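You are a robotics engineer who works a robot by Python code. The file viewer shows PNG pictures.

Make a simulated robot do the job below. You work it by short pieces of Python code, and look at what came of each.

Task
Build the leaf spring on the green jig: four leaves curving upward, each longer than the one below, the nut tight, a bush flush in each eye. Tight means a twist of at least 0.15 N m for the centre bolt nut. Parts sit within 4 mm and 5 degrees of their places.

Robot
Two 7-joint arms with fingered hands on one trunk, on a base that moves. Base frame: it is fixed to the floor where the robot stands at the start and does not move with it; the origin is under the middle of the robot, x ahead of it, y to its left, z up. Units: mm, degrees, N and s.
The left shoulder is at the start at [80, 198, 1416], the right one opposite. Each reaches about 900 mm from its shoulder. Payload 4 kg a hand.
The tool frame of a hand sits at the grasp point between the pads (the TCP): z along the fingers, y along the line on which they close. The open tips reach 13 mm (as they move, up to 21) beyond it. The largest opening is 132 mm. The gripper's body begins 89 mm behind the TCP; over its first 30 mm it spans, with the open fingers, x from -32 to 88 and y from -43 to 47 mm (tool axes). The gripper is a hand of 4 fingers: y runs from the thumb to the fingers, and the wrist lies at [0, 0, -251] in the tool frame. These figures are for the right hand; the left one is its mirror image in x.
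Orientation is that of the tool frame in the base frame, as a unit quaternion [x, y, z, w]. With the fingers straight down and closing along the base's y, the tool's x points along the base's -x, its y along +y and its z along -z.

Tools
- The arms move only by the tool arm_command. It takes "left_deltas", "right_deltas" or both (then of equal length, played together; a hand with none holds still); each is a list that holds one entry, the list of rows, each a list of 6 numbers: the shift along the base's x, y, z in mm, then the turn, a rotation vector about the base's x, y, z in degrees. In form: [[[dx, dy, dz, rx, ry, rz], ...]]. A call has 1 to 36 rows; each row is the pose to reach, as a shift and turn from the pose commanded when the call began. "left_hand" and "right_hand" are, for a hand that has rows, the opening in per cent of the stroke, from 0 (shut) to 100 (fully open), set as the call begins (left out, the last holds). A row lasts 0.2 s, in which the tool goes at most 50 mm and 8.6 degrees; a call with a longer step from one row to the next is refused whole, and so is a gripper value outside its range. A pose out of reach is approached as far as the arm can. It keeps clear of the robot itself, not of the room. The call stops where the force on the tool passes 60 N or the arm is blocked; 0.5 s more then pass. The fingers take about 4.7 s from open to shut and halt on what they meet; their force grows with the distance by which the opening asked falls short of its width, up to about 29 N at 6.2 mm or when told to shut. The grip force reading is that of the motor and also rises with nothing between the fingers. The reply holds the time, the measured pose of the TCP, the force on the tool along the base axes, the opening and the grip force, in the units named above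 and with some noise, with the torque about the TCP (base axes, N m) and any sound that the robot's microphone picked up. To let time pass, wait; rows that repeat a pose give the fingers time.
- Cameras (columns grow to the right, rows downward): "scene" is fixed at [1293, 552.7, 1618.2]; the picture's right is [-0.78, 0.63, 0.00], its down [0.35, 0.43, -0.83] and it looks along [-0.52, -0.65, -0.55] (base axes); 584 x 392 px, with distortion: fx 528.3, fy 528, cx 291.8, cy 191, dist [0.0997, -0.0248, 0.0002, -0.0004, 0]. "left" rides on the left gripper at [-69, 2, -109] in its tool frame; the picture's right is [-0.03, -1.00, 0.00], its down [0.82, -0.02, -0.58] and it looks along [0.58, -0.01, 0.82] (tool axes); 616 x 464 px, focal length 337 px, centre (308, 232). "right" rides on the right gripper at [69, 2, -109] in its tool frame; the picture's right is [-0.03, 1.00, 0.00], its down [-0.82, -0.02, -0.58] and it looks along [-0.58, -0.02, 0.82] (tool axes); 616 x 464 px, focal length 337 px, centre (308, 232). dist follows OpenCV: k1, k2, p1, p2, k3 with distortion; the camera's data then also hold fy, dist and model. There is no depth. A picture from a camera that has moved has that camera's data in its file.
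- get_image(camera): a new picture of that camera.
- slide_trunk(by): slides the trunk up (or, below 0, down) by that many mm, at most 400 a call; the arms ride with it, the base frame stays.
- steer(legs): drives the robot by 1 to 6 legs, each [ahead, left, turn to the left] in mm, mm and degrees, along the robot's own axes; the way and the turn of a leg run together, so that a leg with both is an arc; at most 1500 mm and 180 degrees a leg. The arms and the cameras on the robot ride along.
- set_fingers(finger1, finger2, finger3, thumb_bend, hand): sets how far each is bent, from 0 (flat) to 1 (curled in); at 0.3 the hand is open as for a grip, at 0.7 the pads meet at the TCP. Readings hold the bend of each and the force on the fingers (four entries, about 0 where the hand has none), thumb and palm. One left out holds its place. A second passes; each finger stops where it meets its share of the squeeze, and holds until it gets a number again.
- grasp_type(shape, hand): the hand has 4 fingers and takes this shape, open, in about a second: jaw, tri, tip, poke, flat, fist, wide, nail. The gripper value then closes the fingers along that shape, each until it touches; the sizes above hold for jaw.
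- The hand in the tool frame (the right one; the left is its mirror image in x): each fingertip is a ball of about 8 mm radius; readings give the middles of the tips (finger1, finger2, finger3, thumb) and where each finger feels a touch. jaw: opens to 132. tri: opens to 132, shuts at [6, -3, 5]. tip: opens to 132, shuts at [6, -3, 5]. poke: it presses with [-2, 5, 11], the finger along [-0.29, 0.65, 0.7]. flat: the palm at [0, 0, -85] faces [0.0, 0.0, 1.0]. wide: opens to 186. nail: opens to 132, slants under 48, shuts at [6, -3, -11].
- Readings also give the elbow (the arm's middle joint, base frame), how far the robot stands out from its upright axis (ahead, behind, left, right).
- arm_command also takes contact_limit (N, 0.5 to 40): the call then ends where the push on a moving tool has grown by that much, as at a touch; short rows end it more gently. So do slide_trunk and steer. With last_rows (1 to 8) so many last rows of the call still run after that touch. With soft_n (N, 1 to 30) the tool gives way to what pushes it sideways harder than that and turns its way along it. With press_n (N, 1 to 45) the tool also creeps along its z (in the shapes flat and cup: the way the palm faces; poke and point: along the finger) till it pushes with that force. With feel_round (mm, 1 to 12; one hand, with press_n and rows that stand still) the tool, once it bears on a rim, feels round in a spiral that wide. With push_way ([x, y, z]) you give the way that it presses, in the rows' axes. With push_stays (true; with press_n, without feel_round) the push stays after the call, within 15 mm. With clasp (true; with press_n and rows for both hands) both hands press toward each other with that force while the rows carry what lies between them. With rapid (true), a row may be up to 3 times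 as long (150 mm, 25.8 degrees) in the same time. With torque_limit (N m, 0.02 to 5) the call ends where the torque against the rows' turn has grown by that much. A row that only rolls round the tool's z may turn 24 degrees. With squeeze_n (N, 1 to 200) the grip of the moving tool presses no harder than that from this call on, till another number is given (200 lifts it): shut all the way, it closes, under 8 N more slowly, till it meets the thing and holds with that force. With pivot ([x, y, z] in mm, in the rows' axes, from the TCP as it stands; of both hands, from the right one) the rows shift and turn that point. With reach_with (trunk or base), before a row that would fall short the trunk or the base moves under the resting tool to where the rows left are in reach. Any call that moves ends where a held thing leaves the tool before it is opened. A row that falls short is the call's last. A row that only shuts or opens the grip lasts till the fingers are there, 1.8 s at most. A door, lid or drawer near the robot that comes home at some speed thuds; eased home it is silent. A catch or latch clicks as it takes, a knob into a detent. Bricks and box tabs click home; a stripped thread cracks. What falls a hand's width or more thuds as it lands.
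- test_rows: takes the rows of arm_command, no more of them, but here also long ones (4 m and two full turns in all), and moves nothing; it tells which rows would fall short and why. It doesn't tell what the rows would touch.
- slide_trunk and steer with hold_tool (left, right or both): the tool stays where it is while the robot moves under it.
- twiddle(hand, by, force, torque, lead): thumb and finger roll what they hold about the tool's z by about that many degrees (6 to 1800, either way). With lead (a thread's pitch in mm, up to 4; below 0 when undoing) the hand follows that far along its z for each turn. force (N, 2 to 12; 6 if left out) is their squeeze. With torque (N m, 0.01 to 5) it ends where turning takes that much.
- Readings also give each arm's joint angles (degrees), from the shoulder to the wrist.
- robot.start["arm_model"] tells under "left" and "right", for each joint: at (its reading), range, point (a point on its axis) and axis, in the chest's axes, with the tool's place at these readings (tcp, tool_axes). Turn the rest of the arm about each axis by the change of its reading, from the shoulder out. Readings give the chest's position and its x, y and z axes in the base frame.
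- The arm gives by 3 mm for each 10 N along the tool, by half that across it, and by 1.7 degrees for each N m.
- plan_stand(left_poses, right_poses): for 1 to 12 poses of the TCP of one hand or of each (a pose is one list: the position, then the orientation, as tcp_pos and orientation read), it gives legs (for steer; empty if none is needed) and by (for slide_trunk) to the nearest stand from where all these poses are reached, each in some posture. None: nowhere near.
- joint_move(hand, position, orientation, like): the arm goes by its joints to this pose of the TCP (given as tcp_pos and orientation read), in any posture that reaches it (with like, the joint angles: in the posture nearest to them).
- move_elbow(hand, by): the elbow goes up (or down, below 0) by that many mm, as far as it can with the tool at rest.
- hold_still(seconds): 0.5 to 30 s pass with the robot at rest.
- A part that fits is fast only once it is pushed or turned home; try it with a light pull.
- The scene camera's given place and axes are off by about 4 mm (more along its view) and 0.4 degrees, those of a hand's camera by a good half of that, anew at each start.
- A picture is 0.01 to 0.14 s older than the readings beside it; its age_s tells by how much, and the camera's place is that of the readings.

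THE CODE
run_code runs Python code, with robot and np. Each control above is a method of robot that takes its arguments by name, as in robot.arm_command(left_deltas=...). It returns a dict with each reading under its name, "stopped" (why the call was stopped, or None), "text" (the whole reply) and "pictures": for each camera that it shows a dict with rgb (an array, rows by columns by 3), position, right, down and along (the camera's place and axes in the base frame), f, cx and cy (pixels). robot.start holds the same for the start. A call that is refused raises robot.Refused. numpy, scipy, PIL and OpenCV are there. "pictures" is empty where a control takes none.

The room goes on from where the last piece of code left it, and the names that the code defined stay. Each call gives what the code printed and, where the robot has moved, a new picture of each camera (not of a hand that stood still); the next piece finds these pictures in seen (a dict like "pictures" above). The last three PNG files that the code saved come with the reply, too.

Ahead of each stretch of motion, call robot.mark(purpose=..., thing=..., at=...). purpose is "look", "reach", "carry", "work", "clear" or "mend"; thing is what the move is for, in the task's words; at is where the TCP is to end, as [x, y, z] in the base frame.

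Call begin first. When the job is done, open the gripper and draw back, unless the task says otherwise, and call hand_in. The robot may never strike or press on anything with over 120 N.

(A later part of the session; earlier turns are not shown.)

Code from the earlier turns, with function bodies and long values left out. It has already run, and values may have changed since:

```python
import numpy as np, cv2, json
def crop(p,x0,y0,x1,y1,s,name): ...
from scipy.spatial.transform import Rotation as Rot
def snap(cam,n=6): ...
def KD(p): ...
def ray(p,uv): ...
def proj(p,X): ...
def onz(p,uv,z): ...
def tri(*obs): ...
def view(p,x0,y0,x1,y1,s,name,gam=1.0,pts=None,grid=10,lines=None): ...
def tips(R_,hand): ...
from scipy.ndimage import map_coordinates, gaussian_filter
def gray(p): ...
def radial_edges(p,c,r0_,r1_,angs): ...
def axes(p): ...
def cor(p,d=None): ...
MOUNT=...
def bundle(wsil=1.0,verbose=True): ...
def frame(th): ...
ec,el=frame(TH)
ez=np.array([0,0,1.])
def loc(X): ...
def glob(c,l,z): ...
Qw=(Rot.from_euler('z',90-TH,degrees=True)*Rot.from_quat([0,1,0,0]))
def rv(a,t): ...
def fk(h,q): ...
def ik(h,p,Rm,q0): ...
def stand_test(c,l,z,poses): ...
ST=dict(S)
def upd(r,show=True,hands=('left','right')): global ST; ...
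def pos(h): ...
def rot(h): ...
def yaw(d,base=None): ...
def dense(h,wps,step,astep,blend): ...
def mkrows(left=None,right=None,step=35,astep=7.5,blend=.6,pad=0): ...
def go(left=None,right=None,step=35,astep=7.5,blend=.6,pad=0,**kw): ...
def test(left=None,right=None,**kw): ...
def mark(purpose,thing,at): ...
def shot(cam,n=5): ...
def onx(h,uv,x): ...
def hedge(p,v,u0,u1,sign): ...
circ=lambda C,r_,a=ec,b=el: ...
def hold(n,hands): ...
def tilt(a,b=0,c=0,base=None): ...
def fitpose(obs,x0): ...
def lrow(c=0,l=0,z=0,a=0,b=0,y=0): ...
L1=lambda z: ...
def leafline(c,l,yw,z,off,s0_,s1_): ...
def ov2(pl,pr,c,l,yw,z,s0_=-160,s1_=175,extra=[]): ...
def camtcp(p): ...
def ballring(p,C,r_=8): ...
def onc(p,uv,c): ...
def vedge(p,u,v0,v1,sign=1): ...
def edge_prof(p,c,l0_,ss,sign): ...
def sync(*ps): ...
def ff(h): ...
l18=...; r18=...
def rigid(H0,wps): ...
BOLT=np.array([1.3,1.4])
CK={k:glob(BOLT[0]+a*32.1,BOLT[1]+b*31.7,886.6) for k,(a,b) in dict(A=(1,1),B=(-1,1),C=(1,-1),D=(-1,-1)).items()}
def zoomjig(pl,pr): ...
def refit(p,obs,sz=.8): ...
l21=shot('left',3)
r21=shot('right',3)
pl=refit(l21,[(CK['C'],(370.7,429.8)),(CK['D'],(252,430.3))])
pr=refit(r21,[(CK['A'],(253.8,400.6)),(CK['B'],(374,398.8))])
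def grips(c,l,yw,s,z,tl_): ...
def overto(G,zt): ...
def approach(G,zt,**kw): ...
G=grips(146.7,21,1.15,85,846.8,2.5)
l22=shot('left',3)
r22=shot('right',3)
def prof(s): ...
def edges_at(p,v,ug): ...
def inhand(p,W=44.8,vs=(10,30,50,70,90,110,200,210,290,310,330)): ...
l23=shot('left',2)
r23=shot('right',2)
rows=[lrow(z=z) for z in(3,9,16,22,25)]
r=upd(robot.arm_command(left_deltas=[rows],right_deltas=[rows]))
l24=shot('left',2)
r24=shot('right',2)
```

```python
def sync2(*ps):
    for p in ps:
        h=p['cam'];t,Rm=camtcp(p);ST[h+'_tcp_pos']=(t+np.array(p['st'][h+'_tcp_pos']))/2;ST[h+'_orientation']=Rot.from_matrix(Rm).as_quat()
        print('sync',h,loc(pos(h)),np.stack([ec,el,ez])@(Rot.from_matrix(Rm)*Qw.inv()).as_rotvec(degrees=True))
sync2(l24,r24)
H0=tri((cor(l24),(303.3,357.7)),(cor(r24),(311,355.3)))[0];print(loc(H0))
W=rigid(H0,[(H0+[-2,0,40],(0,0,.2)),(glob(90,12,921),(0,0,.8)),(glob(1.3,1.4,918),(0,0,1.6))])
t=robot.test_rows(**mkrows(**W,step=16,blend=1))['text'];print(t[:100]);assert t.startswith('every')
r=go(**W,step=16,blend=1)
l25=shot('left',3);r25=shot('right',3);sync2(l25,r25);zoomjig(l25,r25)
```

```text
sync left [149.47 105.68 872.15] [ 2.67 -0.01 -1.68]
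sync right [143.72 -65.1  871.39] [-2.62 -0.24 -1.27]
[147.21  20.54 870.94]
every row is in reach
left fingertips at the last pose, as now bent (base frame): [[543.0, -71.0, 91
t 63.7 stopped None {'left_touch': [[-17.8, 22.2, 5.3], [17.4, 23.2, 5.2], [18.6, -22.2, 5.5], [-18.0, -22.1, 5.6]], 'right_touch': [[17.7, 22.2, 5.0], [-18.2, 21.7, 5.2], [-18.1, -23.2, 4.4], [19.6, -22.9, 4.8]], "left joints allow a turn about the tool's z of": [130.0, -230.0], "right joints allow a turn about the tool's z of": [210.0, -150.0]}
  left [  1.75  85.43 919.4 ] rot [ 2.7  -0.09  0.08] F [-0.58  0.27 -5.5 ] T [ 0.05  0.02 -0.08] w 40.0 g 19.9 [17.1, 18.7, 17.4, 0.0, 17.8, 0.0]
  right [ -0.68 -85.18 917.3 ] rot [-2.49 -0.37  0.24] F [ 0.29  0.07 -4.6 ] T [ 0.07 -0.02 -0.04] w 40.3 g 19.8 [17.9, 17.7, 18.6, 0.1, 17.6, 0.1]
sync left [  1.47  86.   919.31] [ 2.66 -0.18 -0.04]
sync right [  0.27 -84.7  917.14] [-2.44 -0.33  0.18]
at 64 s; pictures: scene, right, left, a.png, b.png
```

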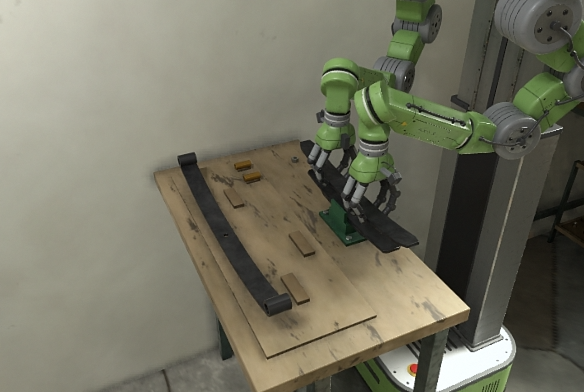

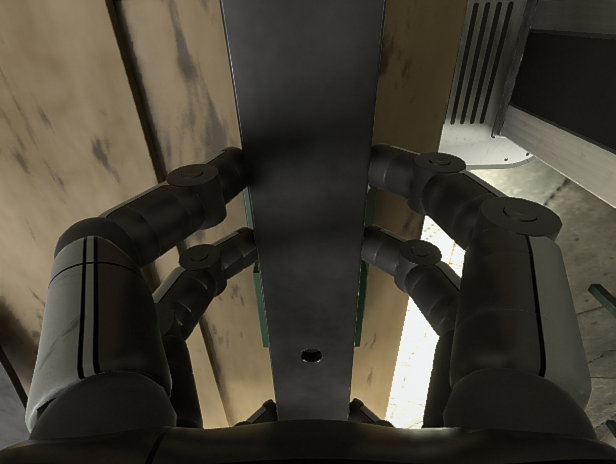

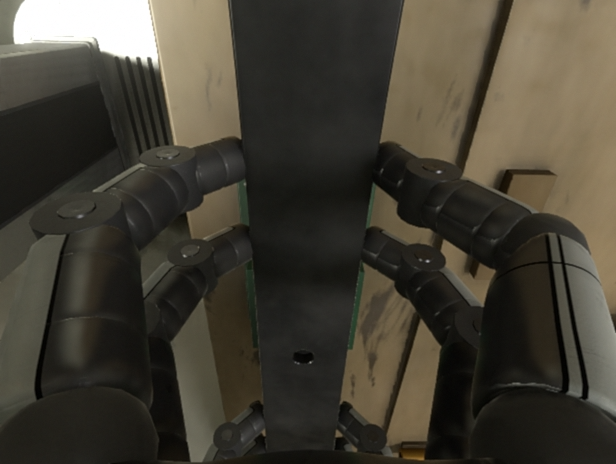

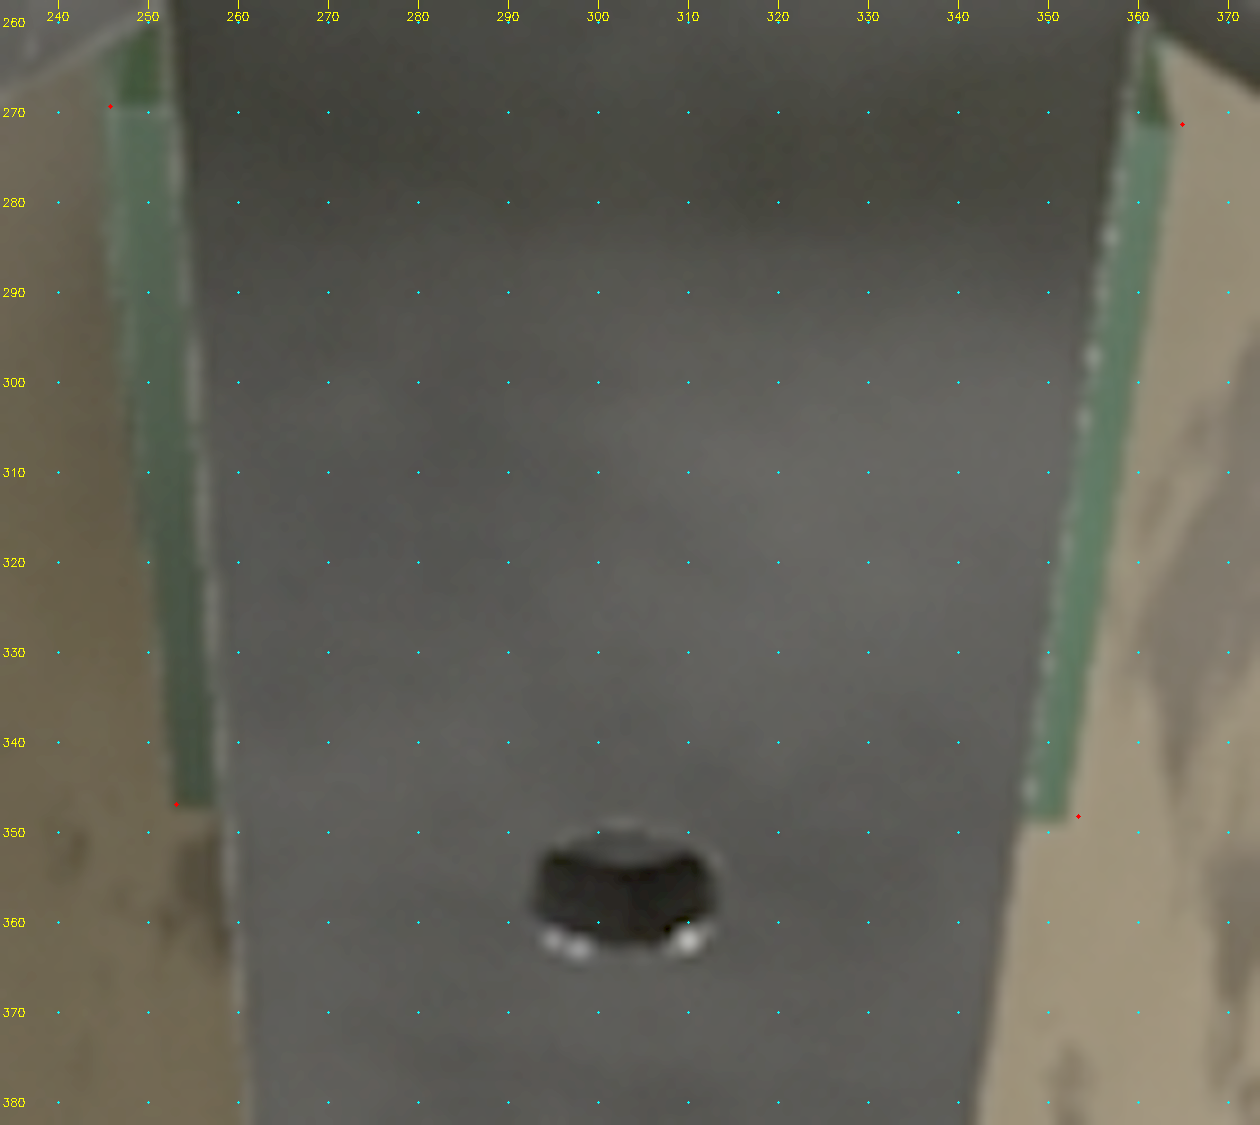

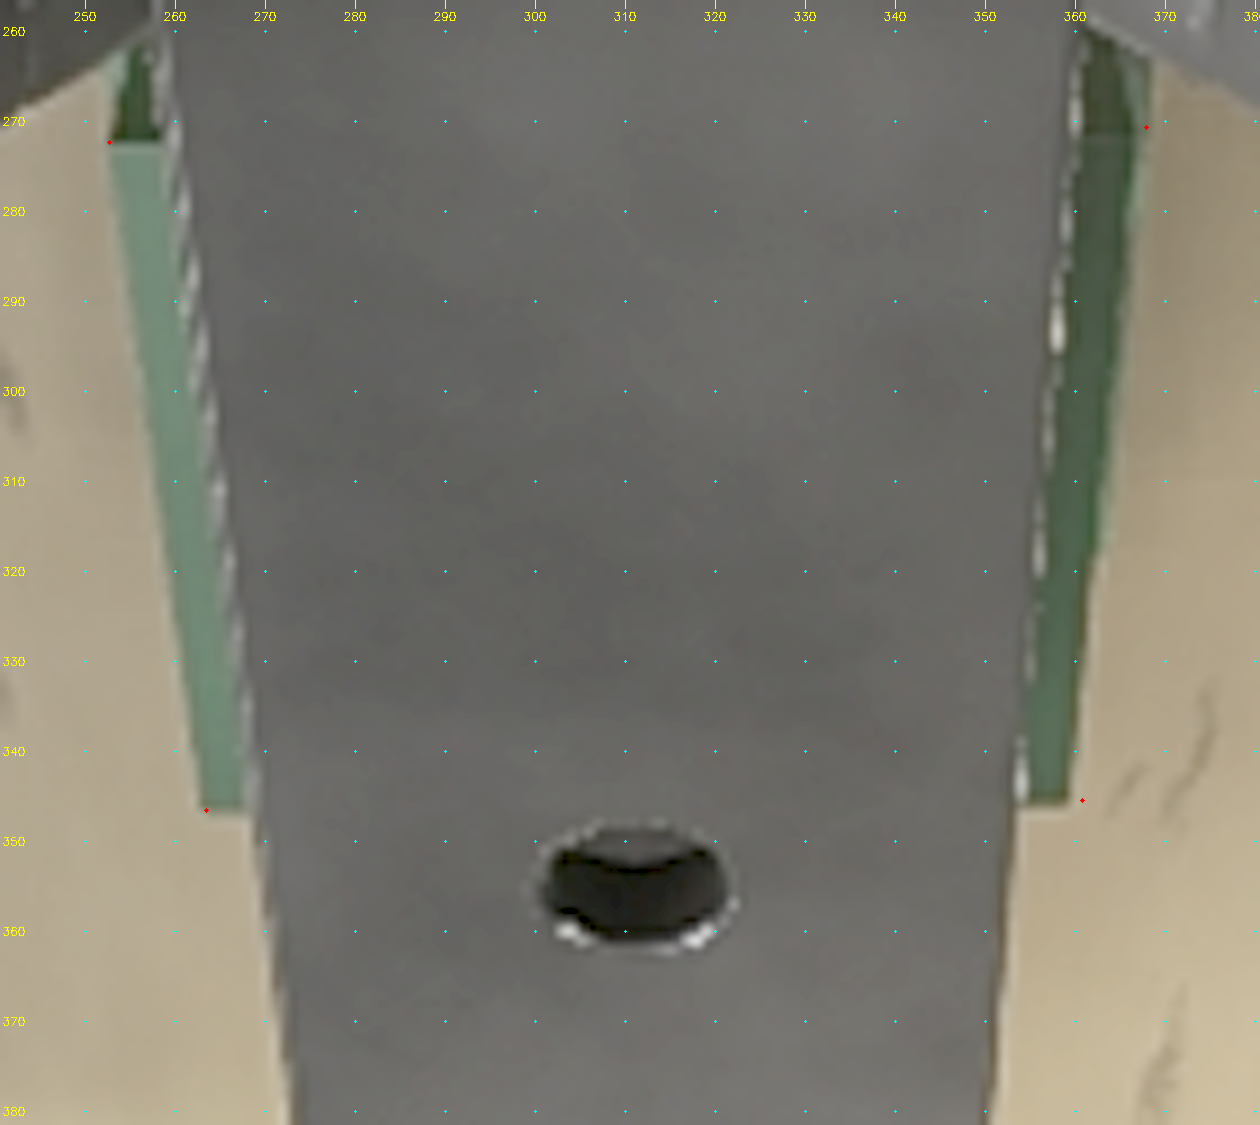

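```python
pl=refit(l25,[(CK['A'],(363.8,271.5)),(CK['B'],(246,269.2)),(CK['C'],(351.8,348.8)),(CK['D'],(253,347.3))])
pr=refit(r25,[(CK['A'],(262.8,346.8)),(CK['B'],(359.3,346)),(CK['C'],(252.7,272.3)),(CK['D'],(367,271.3))])
X,e=tri((pl,(302.8,356.2)),(pr,(311,355)));print(loc(X),e)
d=BOLT-loc(X)[:2]-[.4,0];assert np.abs(d).max()<2.5
dz=X[2]-878
rows=[lrow(d[0]*.6,d[1]*.6,-3)]+[lrow(d[0],d[1],-z) for z in [7,10,13,17,22,27,31,dz-4.5,dz-2,dz]]
rl=[list(np.array(a)-[0,0,.6,0,0,0]) for a in rows];rr=[list(np.array(a)+[0,0,.6,0,0,0]) for a in rows]
r=upd(robot.arm_command(left_deltas=[rl],right_deltas=[rr],contact_limit=7))
l26=shot('left',3);r26=shot('right',3);sync2(l26,r26);zoomjig(l26,r26)
```

```text
shift [0.33 0.73 0.55] [ 0.2  0.2 -0.6  0.5  0.8 -0.6 -0.2 -0.3]
shift [-0.43 -0.62  0.35] [ 0.1 -0.1  0.7 -0.4 -0.6  0.5 -0.  -0.2]
[  1.03   1.57 917.19] [array([0.1, 0. ]), array([ 0.1, -0. ])]
t 66.0 stopped stopped in row 9 (left hand): the force on the tool changed by as much as was asked; the commanded pose now lies on the row's line, as far along as the tool got {'left_touch': [[-17.9, 23.1, 4.9], [18.0, 22.2, 5.4], [18.2, -22.5, 5.2], [-19.1, -22.4, 5.2]], 'right_touch': [[17.2, 22.1, 4.6], [-17.6, 22.3, 5.1], [-18.2, -23.2, 5.2], [19.2, -23.0, 4.2]], "left joints allow a turn about the tool's z of": [140.0, -230.0], "right joints allow a turn about the tool's z of": [210.0, -150.0], 'stopped in row 9 (left hand)': "the force on the tool changed by as much as was asked; the commanded pose now lies on the row's line, as far along as the tool got"}
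  left [  1.66  85.82 890.1 ] rot [ 2.61 -0.02 -0.09] F [ 0.92  0.01 -4.8 ] T [-0.01  0.04 -0.03] w 40.0 g 19.9 [17.6, 18.5, 18.2, 0.0, 17.8, 0.0]
  right [ -0.39 -85.11 891.2 ] rot [-2.49 -0.37  0.24] F [ 1.13  0.88 -5.6 ] T [ 0.   -0.01 -0.05] w 40.7 g 19.8 [18.2, 17.7, 18.5, 0.0, 18.1, 0.0]
sync left [  1.58  86.34 891.21] [ 2.74 -0.07 -0.03]
sync right [ -0.59 -85.59 891.56] [-2.48 -0.25  0.19]
at 66 s; pictures: scene, right, left, a.png, b.png
```

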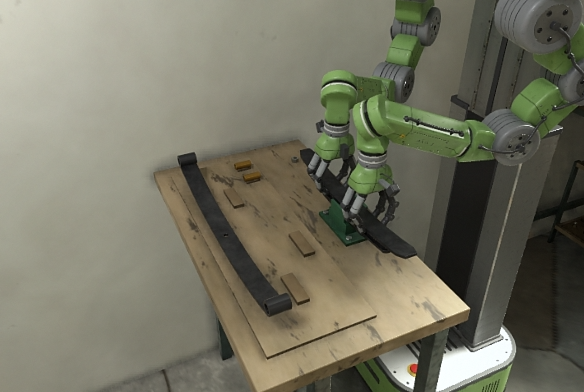

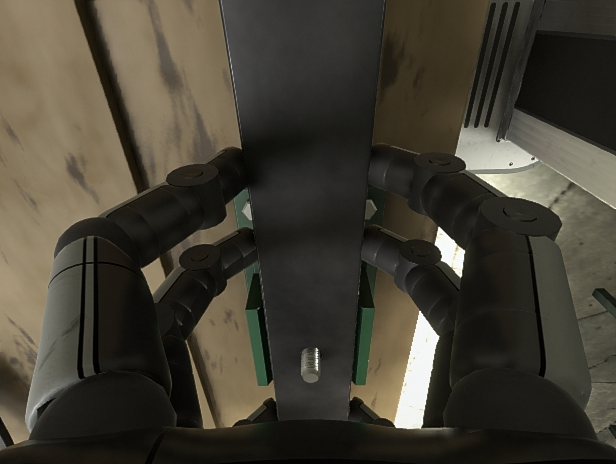

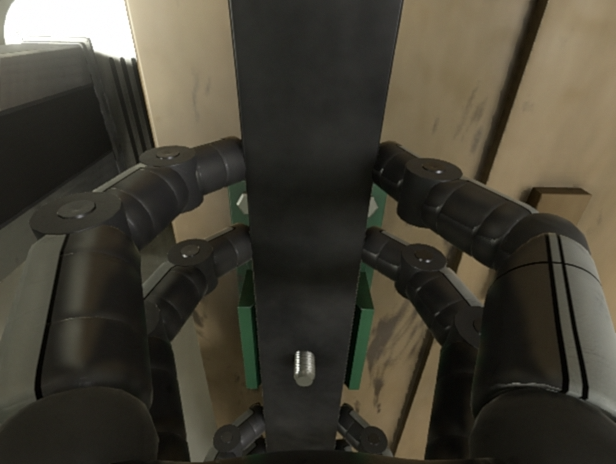

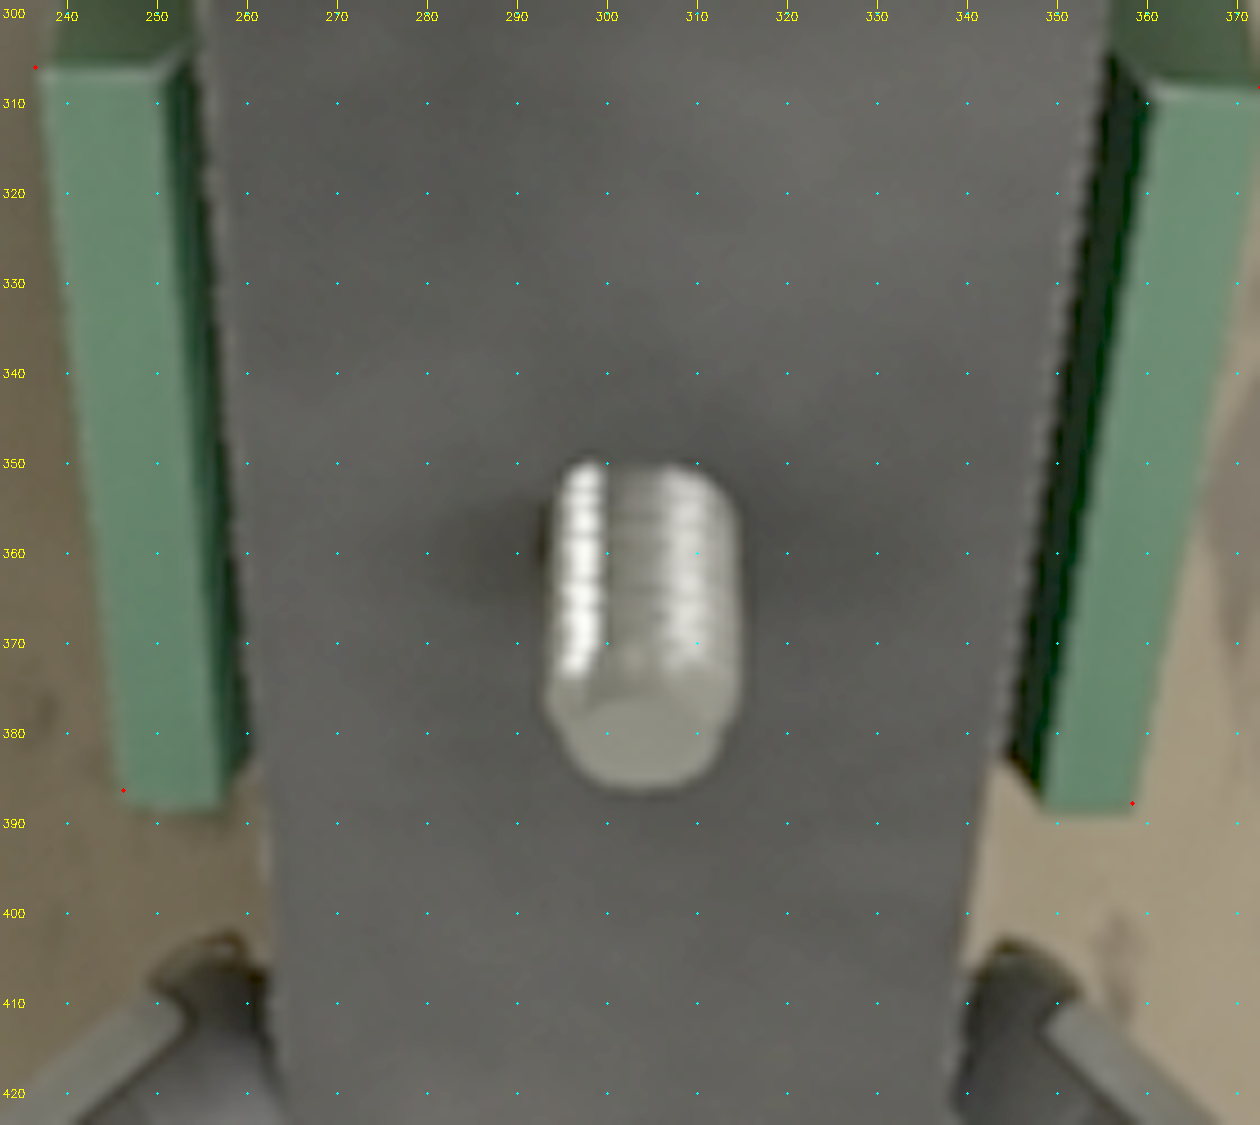

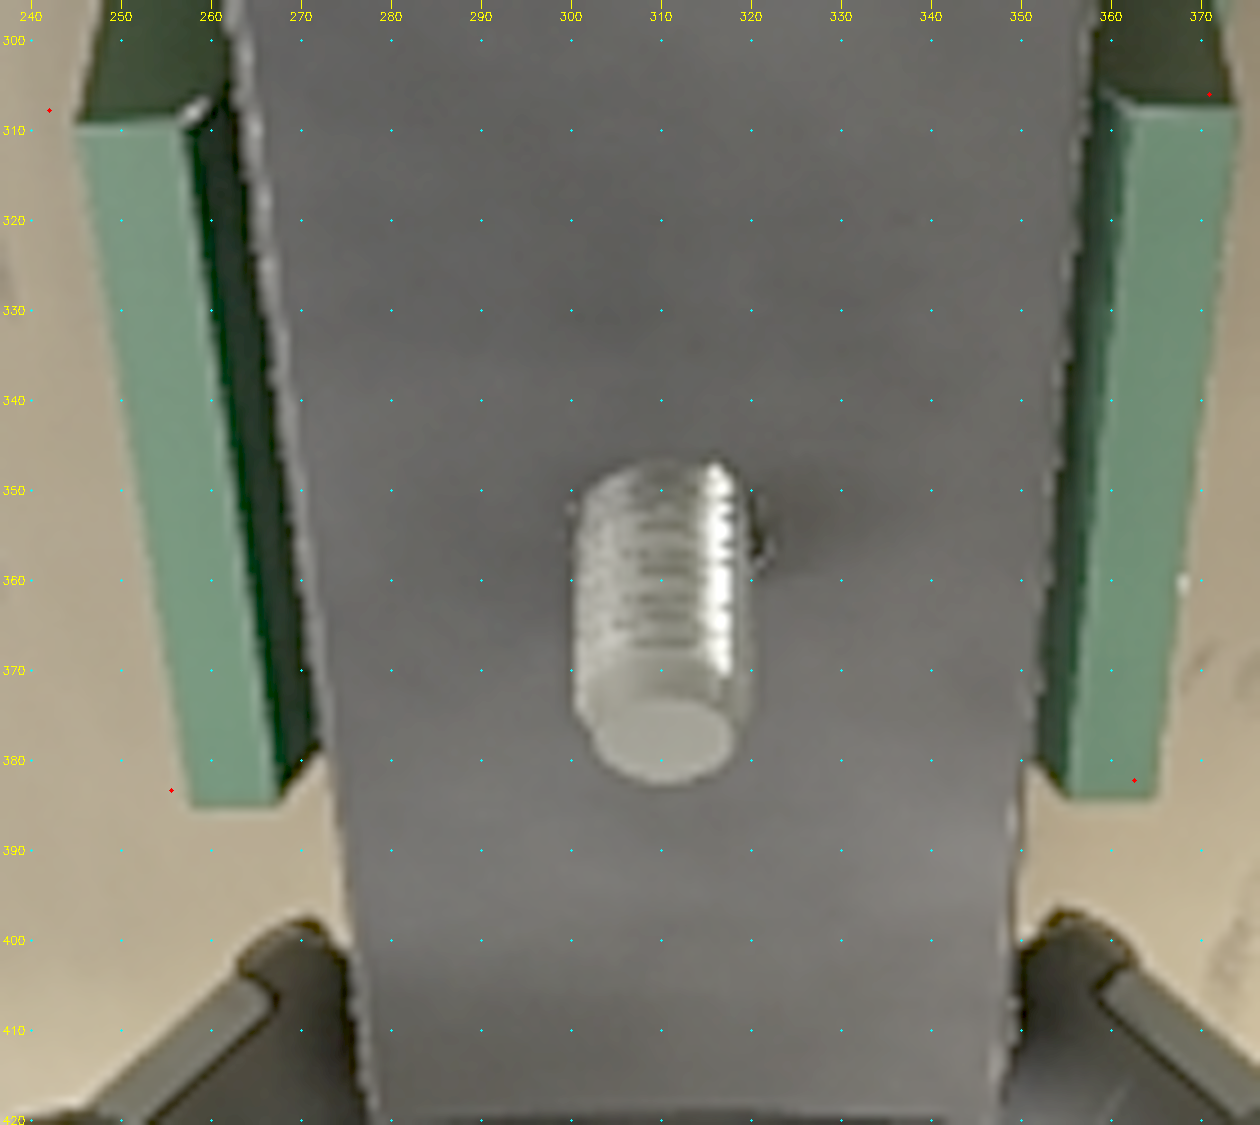

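```python
rows=[lrow(.5,0,-z) for z in(2.5,5.5,8.5,11)]
r=upd(robot.arm_command(left_deltas=[rows],right_deltas=[rows],contact_limit=10))
if (pos('left')[2]+pos('right')[2])/2<882.5:
    mark('clear','third leaf',pos('right'))
    r=upd(robot.arm_command(**hold(3,['left','right']),left_hand=42,right_hand=42))
l27=shot('left',3);r27=shot('right',3);sync2(l27,r27);zoomjig(l27,r27)
```

```text
t 67.2 stopped stopped in row 4 (left hand): the force on the tool changed by as much as was asked; the commanded pose now lies on the row's line, as far along as the tool got {'left_touch': [[-18.5, 22.8, 4.0], [17.9, 23.1, 4.5], [18.6, -21.6, 5.6], [-17.8, -21.8, 5.0]], 'right_touch': [[18.1, 23.3, 5.2], [-17.9, 22.1, 4.7], [-18.4, -23.1, 4.9], [19.6, -22.7, 5.0]], "left joints allow a turn about the tool's z of": [140.0, -230.0], "right joints allow a turn about the tool's z of": [210.0, -150.0], 'stopped in row 4 (left hand)': "the force on the tool changed by as much as was asked; the commanded pose now lies on the row's line, as far along as the tool got"}
  left [  1.23  87.16 889.  ] rot [2.68 0.07 0.  ] F [-0.24 -1.6  -4.8 ] T [-0.02  0.01  0.02] w 40.3 g 19.7 [18.2, 18.7, 19.0, 0.0, 17.9, 0.0]
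  right [  1.55 -85.47 888.8 ] rot [-2.51 -0.21  0.24] F [ 0.96  1.15 -6.4 ] T [ 0.    0.   -0.02] w 40.7 g 20.0 [18.6, 18.5, 18.7, 0.0, 18.3, 0.0]
sync left [  1.94  86.52 889.23] [ 2.62 -0.04 -0.03]
sync right [  1.85 -84.98 888.72] [-2.46 -0.23  0.24]
at 67 s; pictures: scene, a.png, b.png
```

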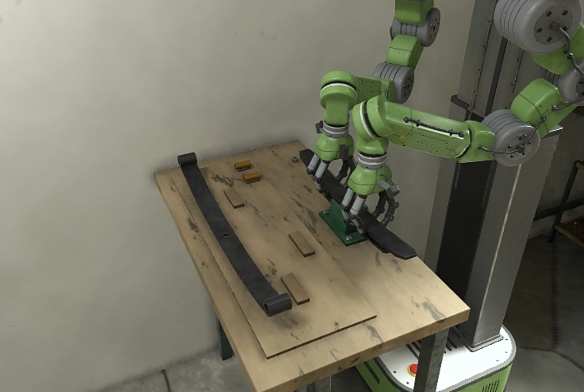

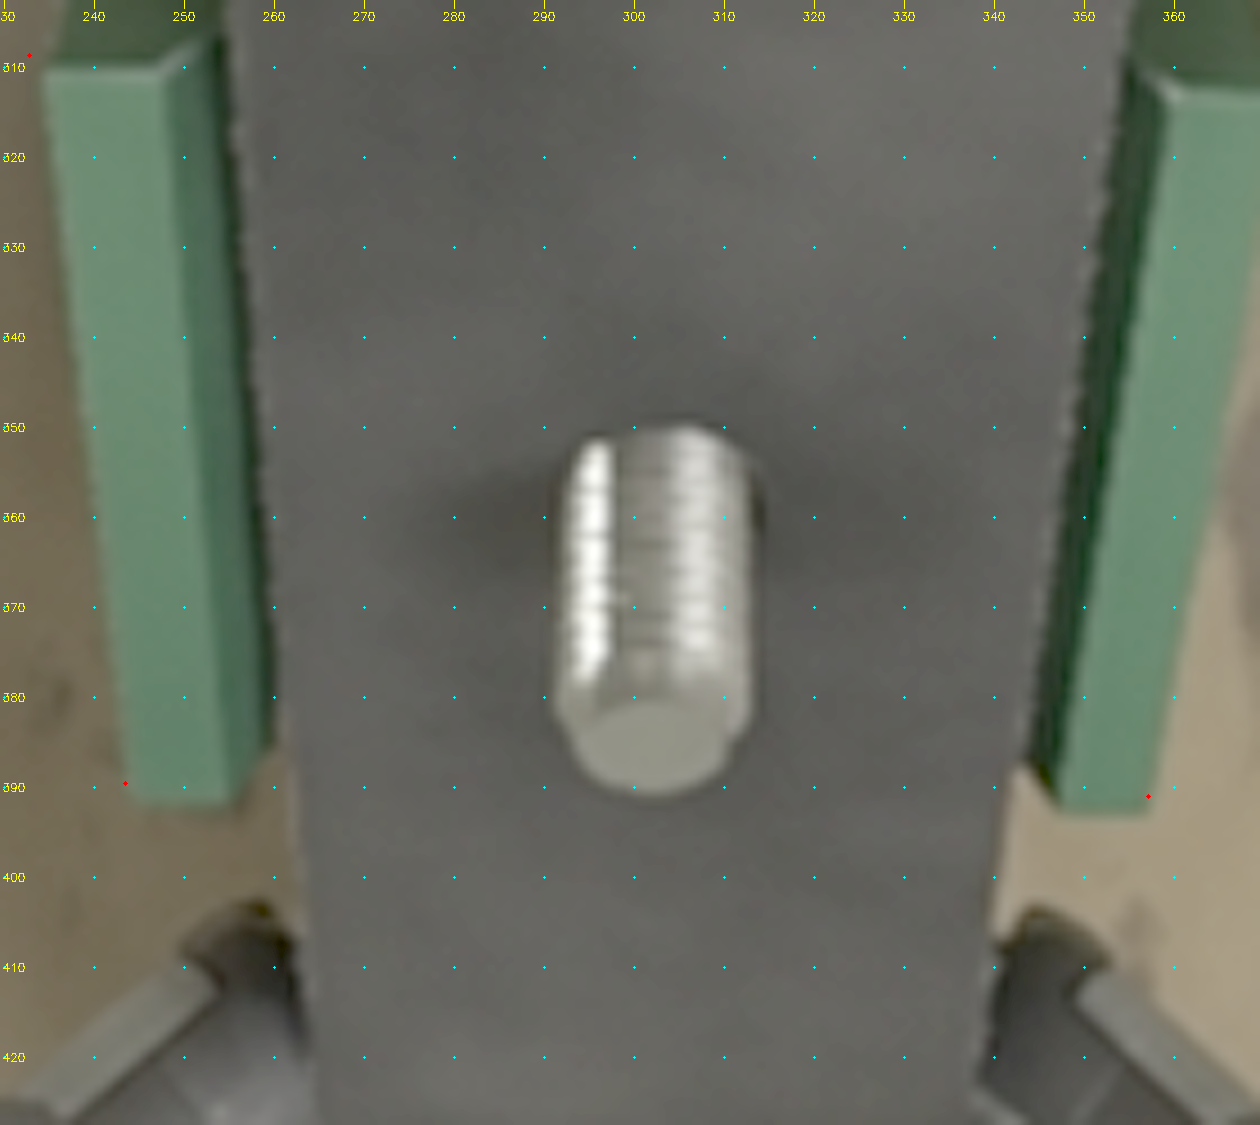

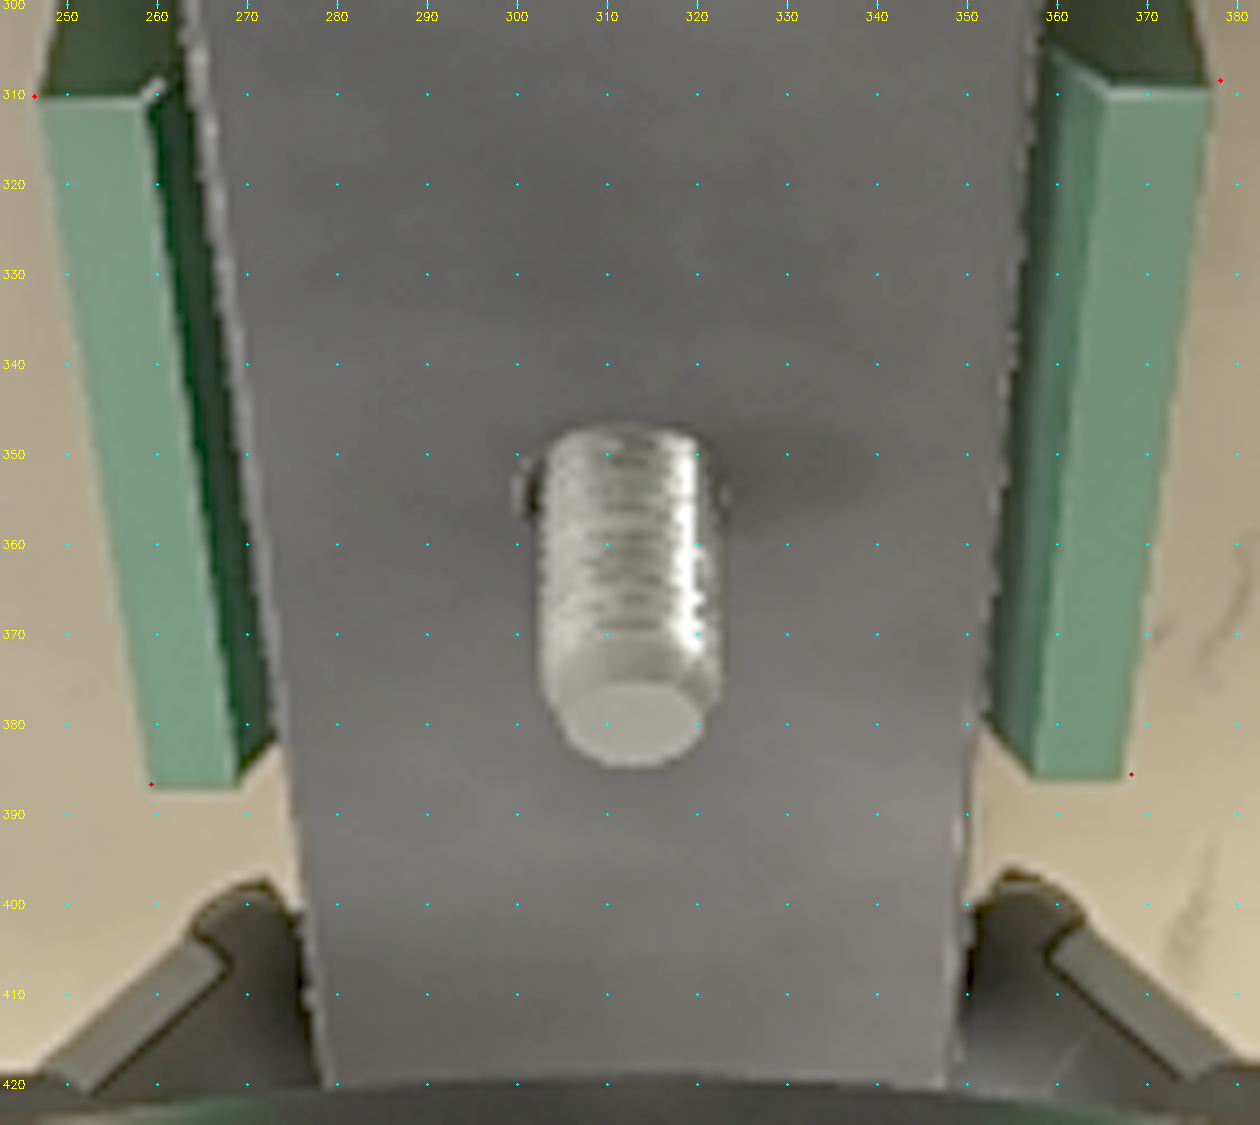

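```python
pl=refit(l27,[(CK['B'],(234.3,310.2)),(CK['C'],(357,393)),(CK['D'],(244,392))])
pr=refit(r27,[(CK['A'],(259,387.2)),(CK['B'],(367.3,386)),(CK['C'],(247,310.5)),(CK['D'],(377.3,309.2))])
def cl(p_,p0,zt,vs):
    out=[]
    for v in vs:
        hw=82-v*.117;u0=proj(p_,glob(1.3,0,zt))[0];e=edges_at(p0,v,(309-hw,309+hw))
        a,b=[onz(p_,(u,v),zt) for u in e];k=44.8/np.linalg.norm(a-b);out.append(loc(p_['position']+((a+b)/2-p_['position'])*k))
    return np.array(out).T
print(cl(pl,l27,887,(10,50,90,120)));print(cl(pr,r27,887,(10,50,90,120)))
print(loc(onz(pl,(255.3,310),887)),loc(onz(pl,(355,312),887)),loc(onz(pl,(262.7,392),887)),loc(onz(pl,(341.5,393),887)))
print(loc(onz(pr,(264,310),887)),loc(onz(pr,(357.5,309),887)),loc(onz(pr,(274.7,387),887)),loc(onz(pr,(350.5,386),887)))
s27=shot('scene',12)
view(pl,200,120,420,420,5,'a.png',.45);view(pr,200,120,420,420,5,'b.png',.45);view(cor(s27),290,140,430,270,9,'c.png',.45)
```

```text
shift [-0.39  0.96 -0.45] [-0.7  0.7  0.7 -0.3  0.1 -0.7]
shift [-0.19 -0.92  0.44] [ 0.3 -0.3  0.4 -0.2 -0.7  0.4  0.1 -0.1]
[[  2.34   2.32   2.26   2.24]
 [150.12 140.82 130.14 121.24]
 [892.79 891.64 890.17 889.8 ]]
[[   1.91    1.85    1.84    1.68]
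 [-153.   -143.32 -132.19 -122.75]
 [ 895.17  893.59  892.09  891.09]]
[-20.68  34.35 887.  ] [ 25.29  34.14 887.  ] [-20.29 -30.13 887.  ] [ 24.17 -30.11 887.  ]
[ 24.58 -31.18 887.  ] [-21.   -30.99 887.  ] [ 24.16  32.69 887.  ] [-20.58  32.49 887.  ]
at 67 s; pictures: a.png, b.png, c.png
```

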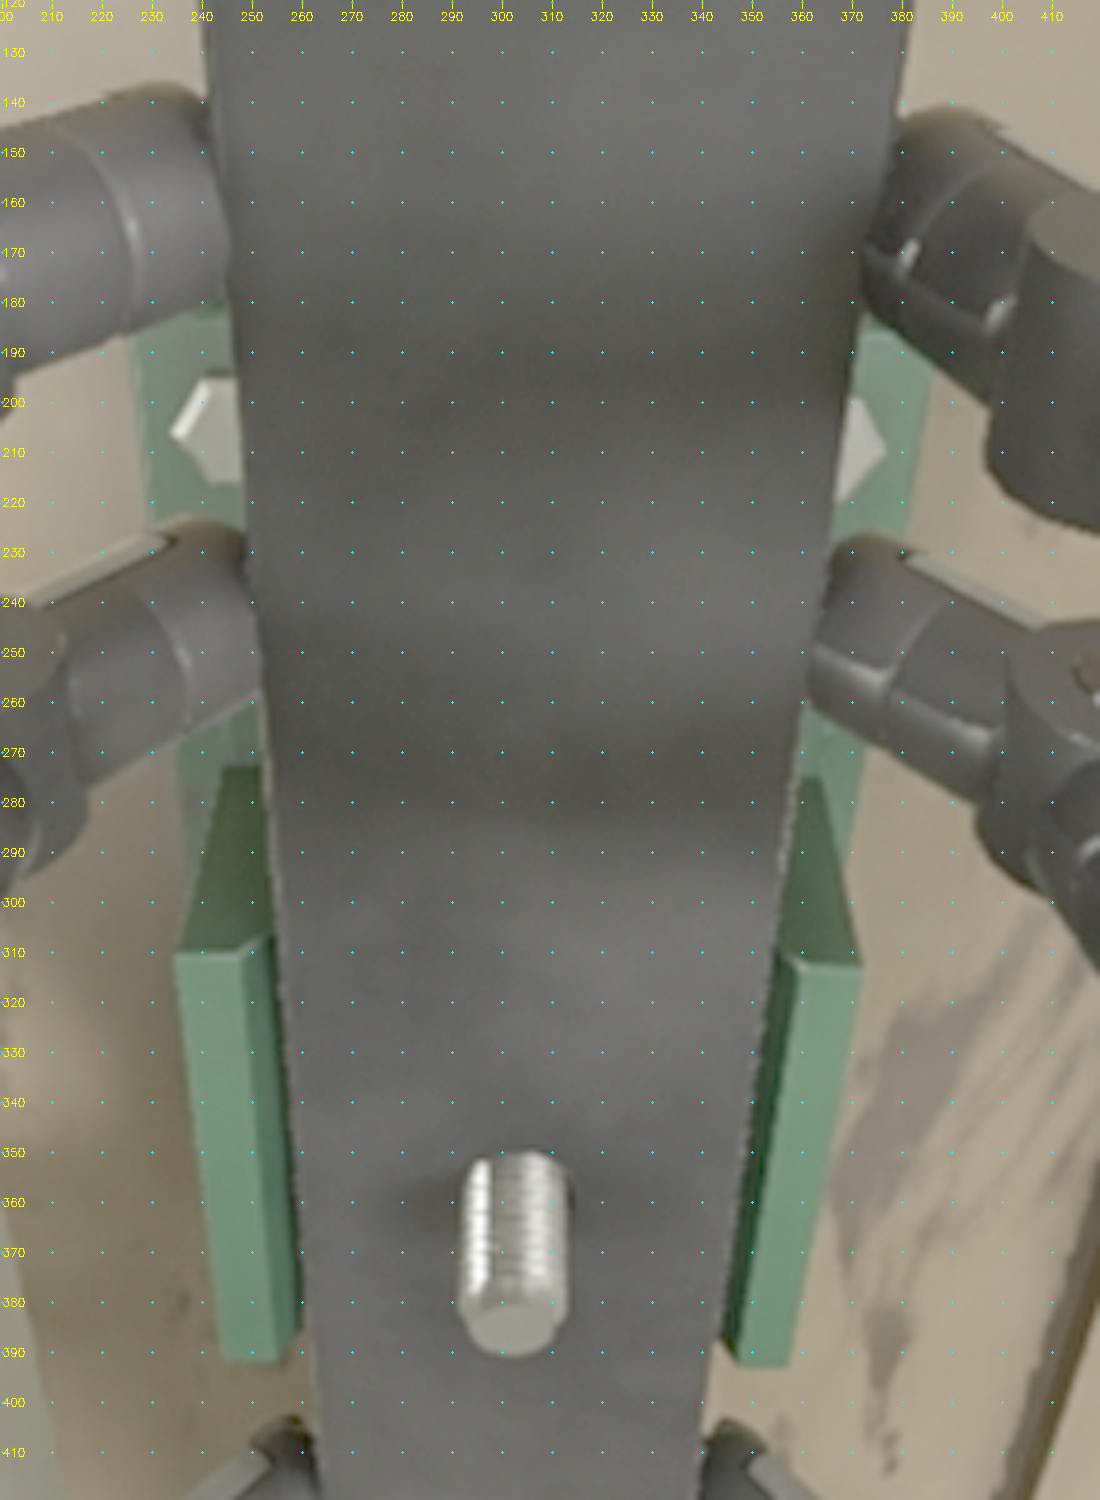

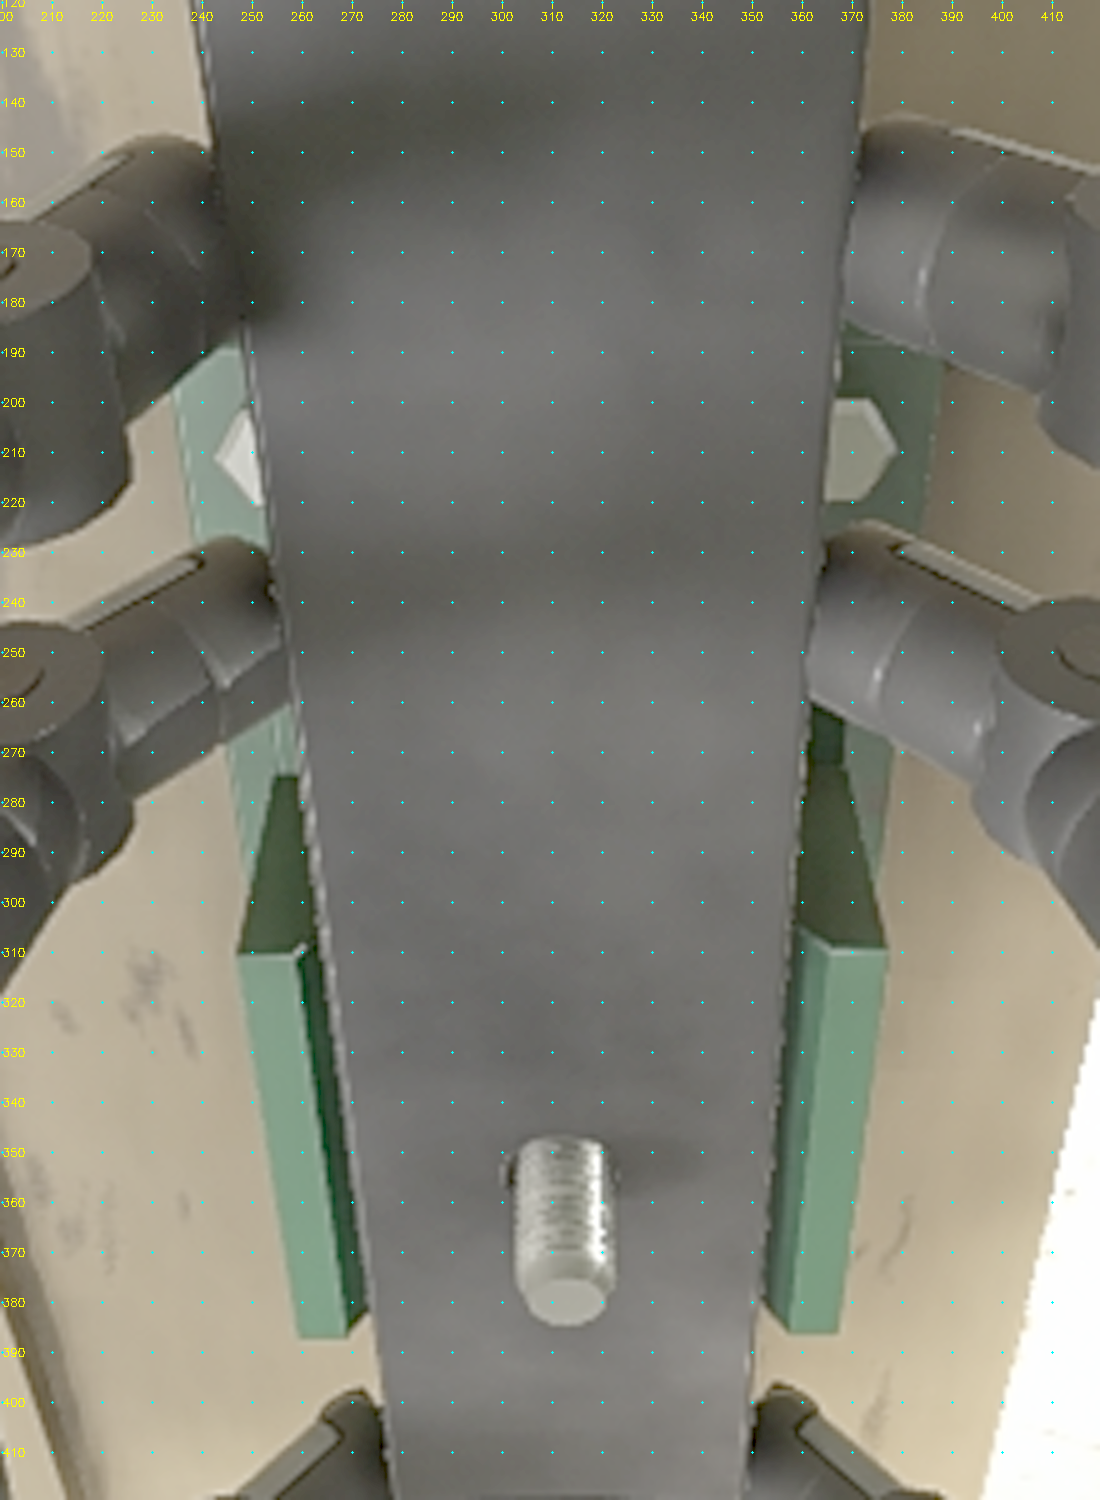

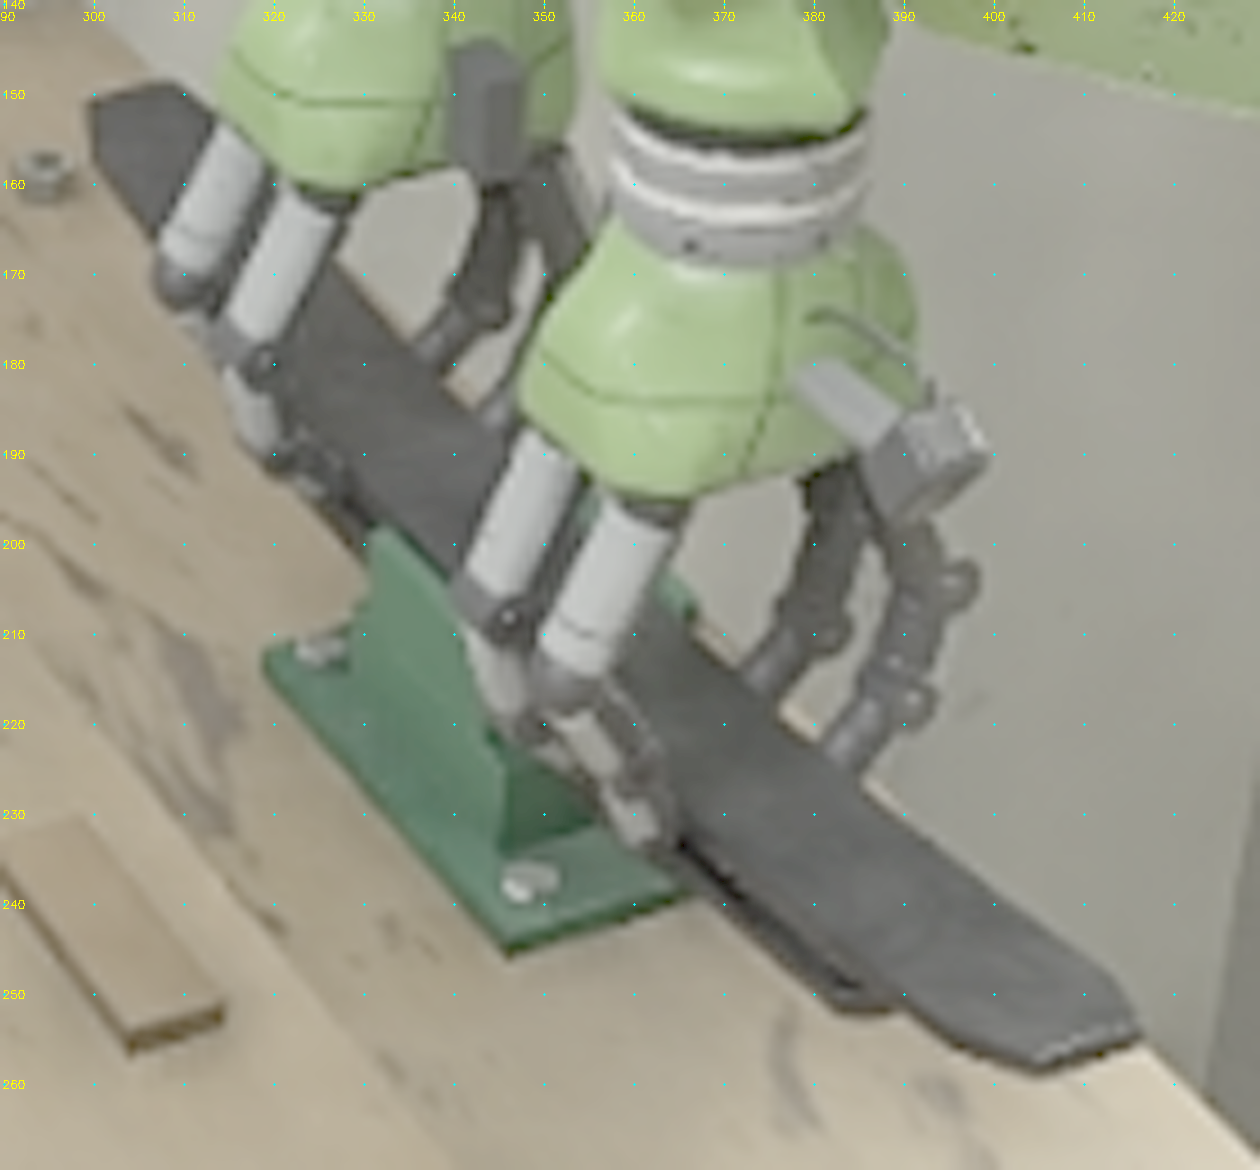

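```python
print(loc(tri((pl,(303.2,357)),(pr,(311.2,354.3)))[0]),loc(tri((pl,(302,385.8)),(pr,(312.8,380)))[0]))
rows=[lrow(-.6,0,0),lrow(-.6,0,-1)]+[lrow(-.6,0,-z) for z in(3,5.5,8)]
r=upd(robot.arm_command(left_deltas=[rows],right_deltas=[rows],contact_limit=10))
l28=shot('left',3);r28=shot('right',3);sync2(l28,r28);zoomjig(l28,r28)
```

```text
[  2.01   2.05 887.69] [  1.45   1.49 903.25]
t 68.7 stopped None {'left_touch': [[-18.4, 22.9, 4.5], [18.2, 23.4, 4.9], [17.9, -22.4, 5.0], [-18.3, -21.4, 5.0]], 'right_touch': [[18.0, 21.4, 5.4], [-16.9, 22.1, 4.7], [-18.7, -23.2, 4.9], [19.1, -23.7, 4.3]], "left joints allow a turn about the tool's z of": [140.0, -230.0], "right joints allow a turn about the tool's z of": [210.0, -160.0]}
  left [  1.42  85.97 881.9 ] rot [ 2.72 -0.25 -0.18] F [ 0.13 -1.41 -2.4 ] T [-0.03 -0.04 -0.01] w 40.1 g 20.3 [17.8, 18.6, 19.0, 0.0, 18.1, 0.0]
  right [  1.24 -84.62 884.2 ] rot [-2.54 -0.62  0.24] F [ 2.28  2.08 -1.8 ] T [ 0.02 -0.11 -0.04] w 40.7 g 20.5 [18.1, 17.7, 20.0, 0.1, 19.4, 0.0]
sync left [  1.88  85.66 882.07] [ 2.64 -0.17 -0.01]
sync right [  1.32 -85.37 883.41] [-2.4  -0.54  0.26]
at 69 s; pictures: scene, right, left, a.png, b.png
```

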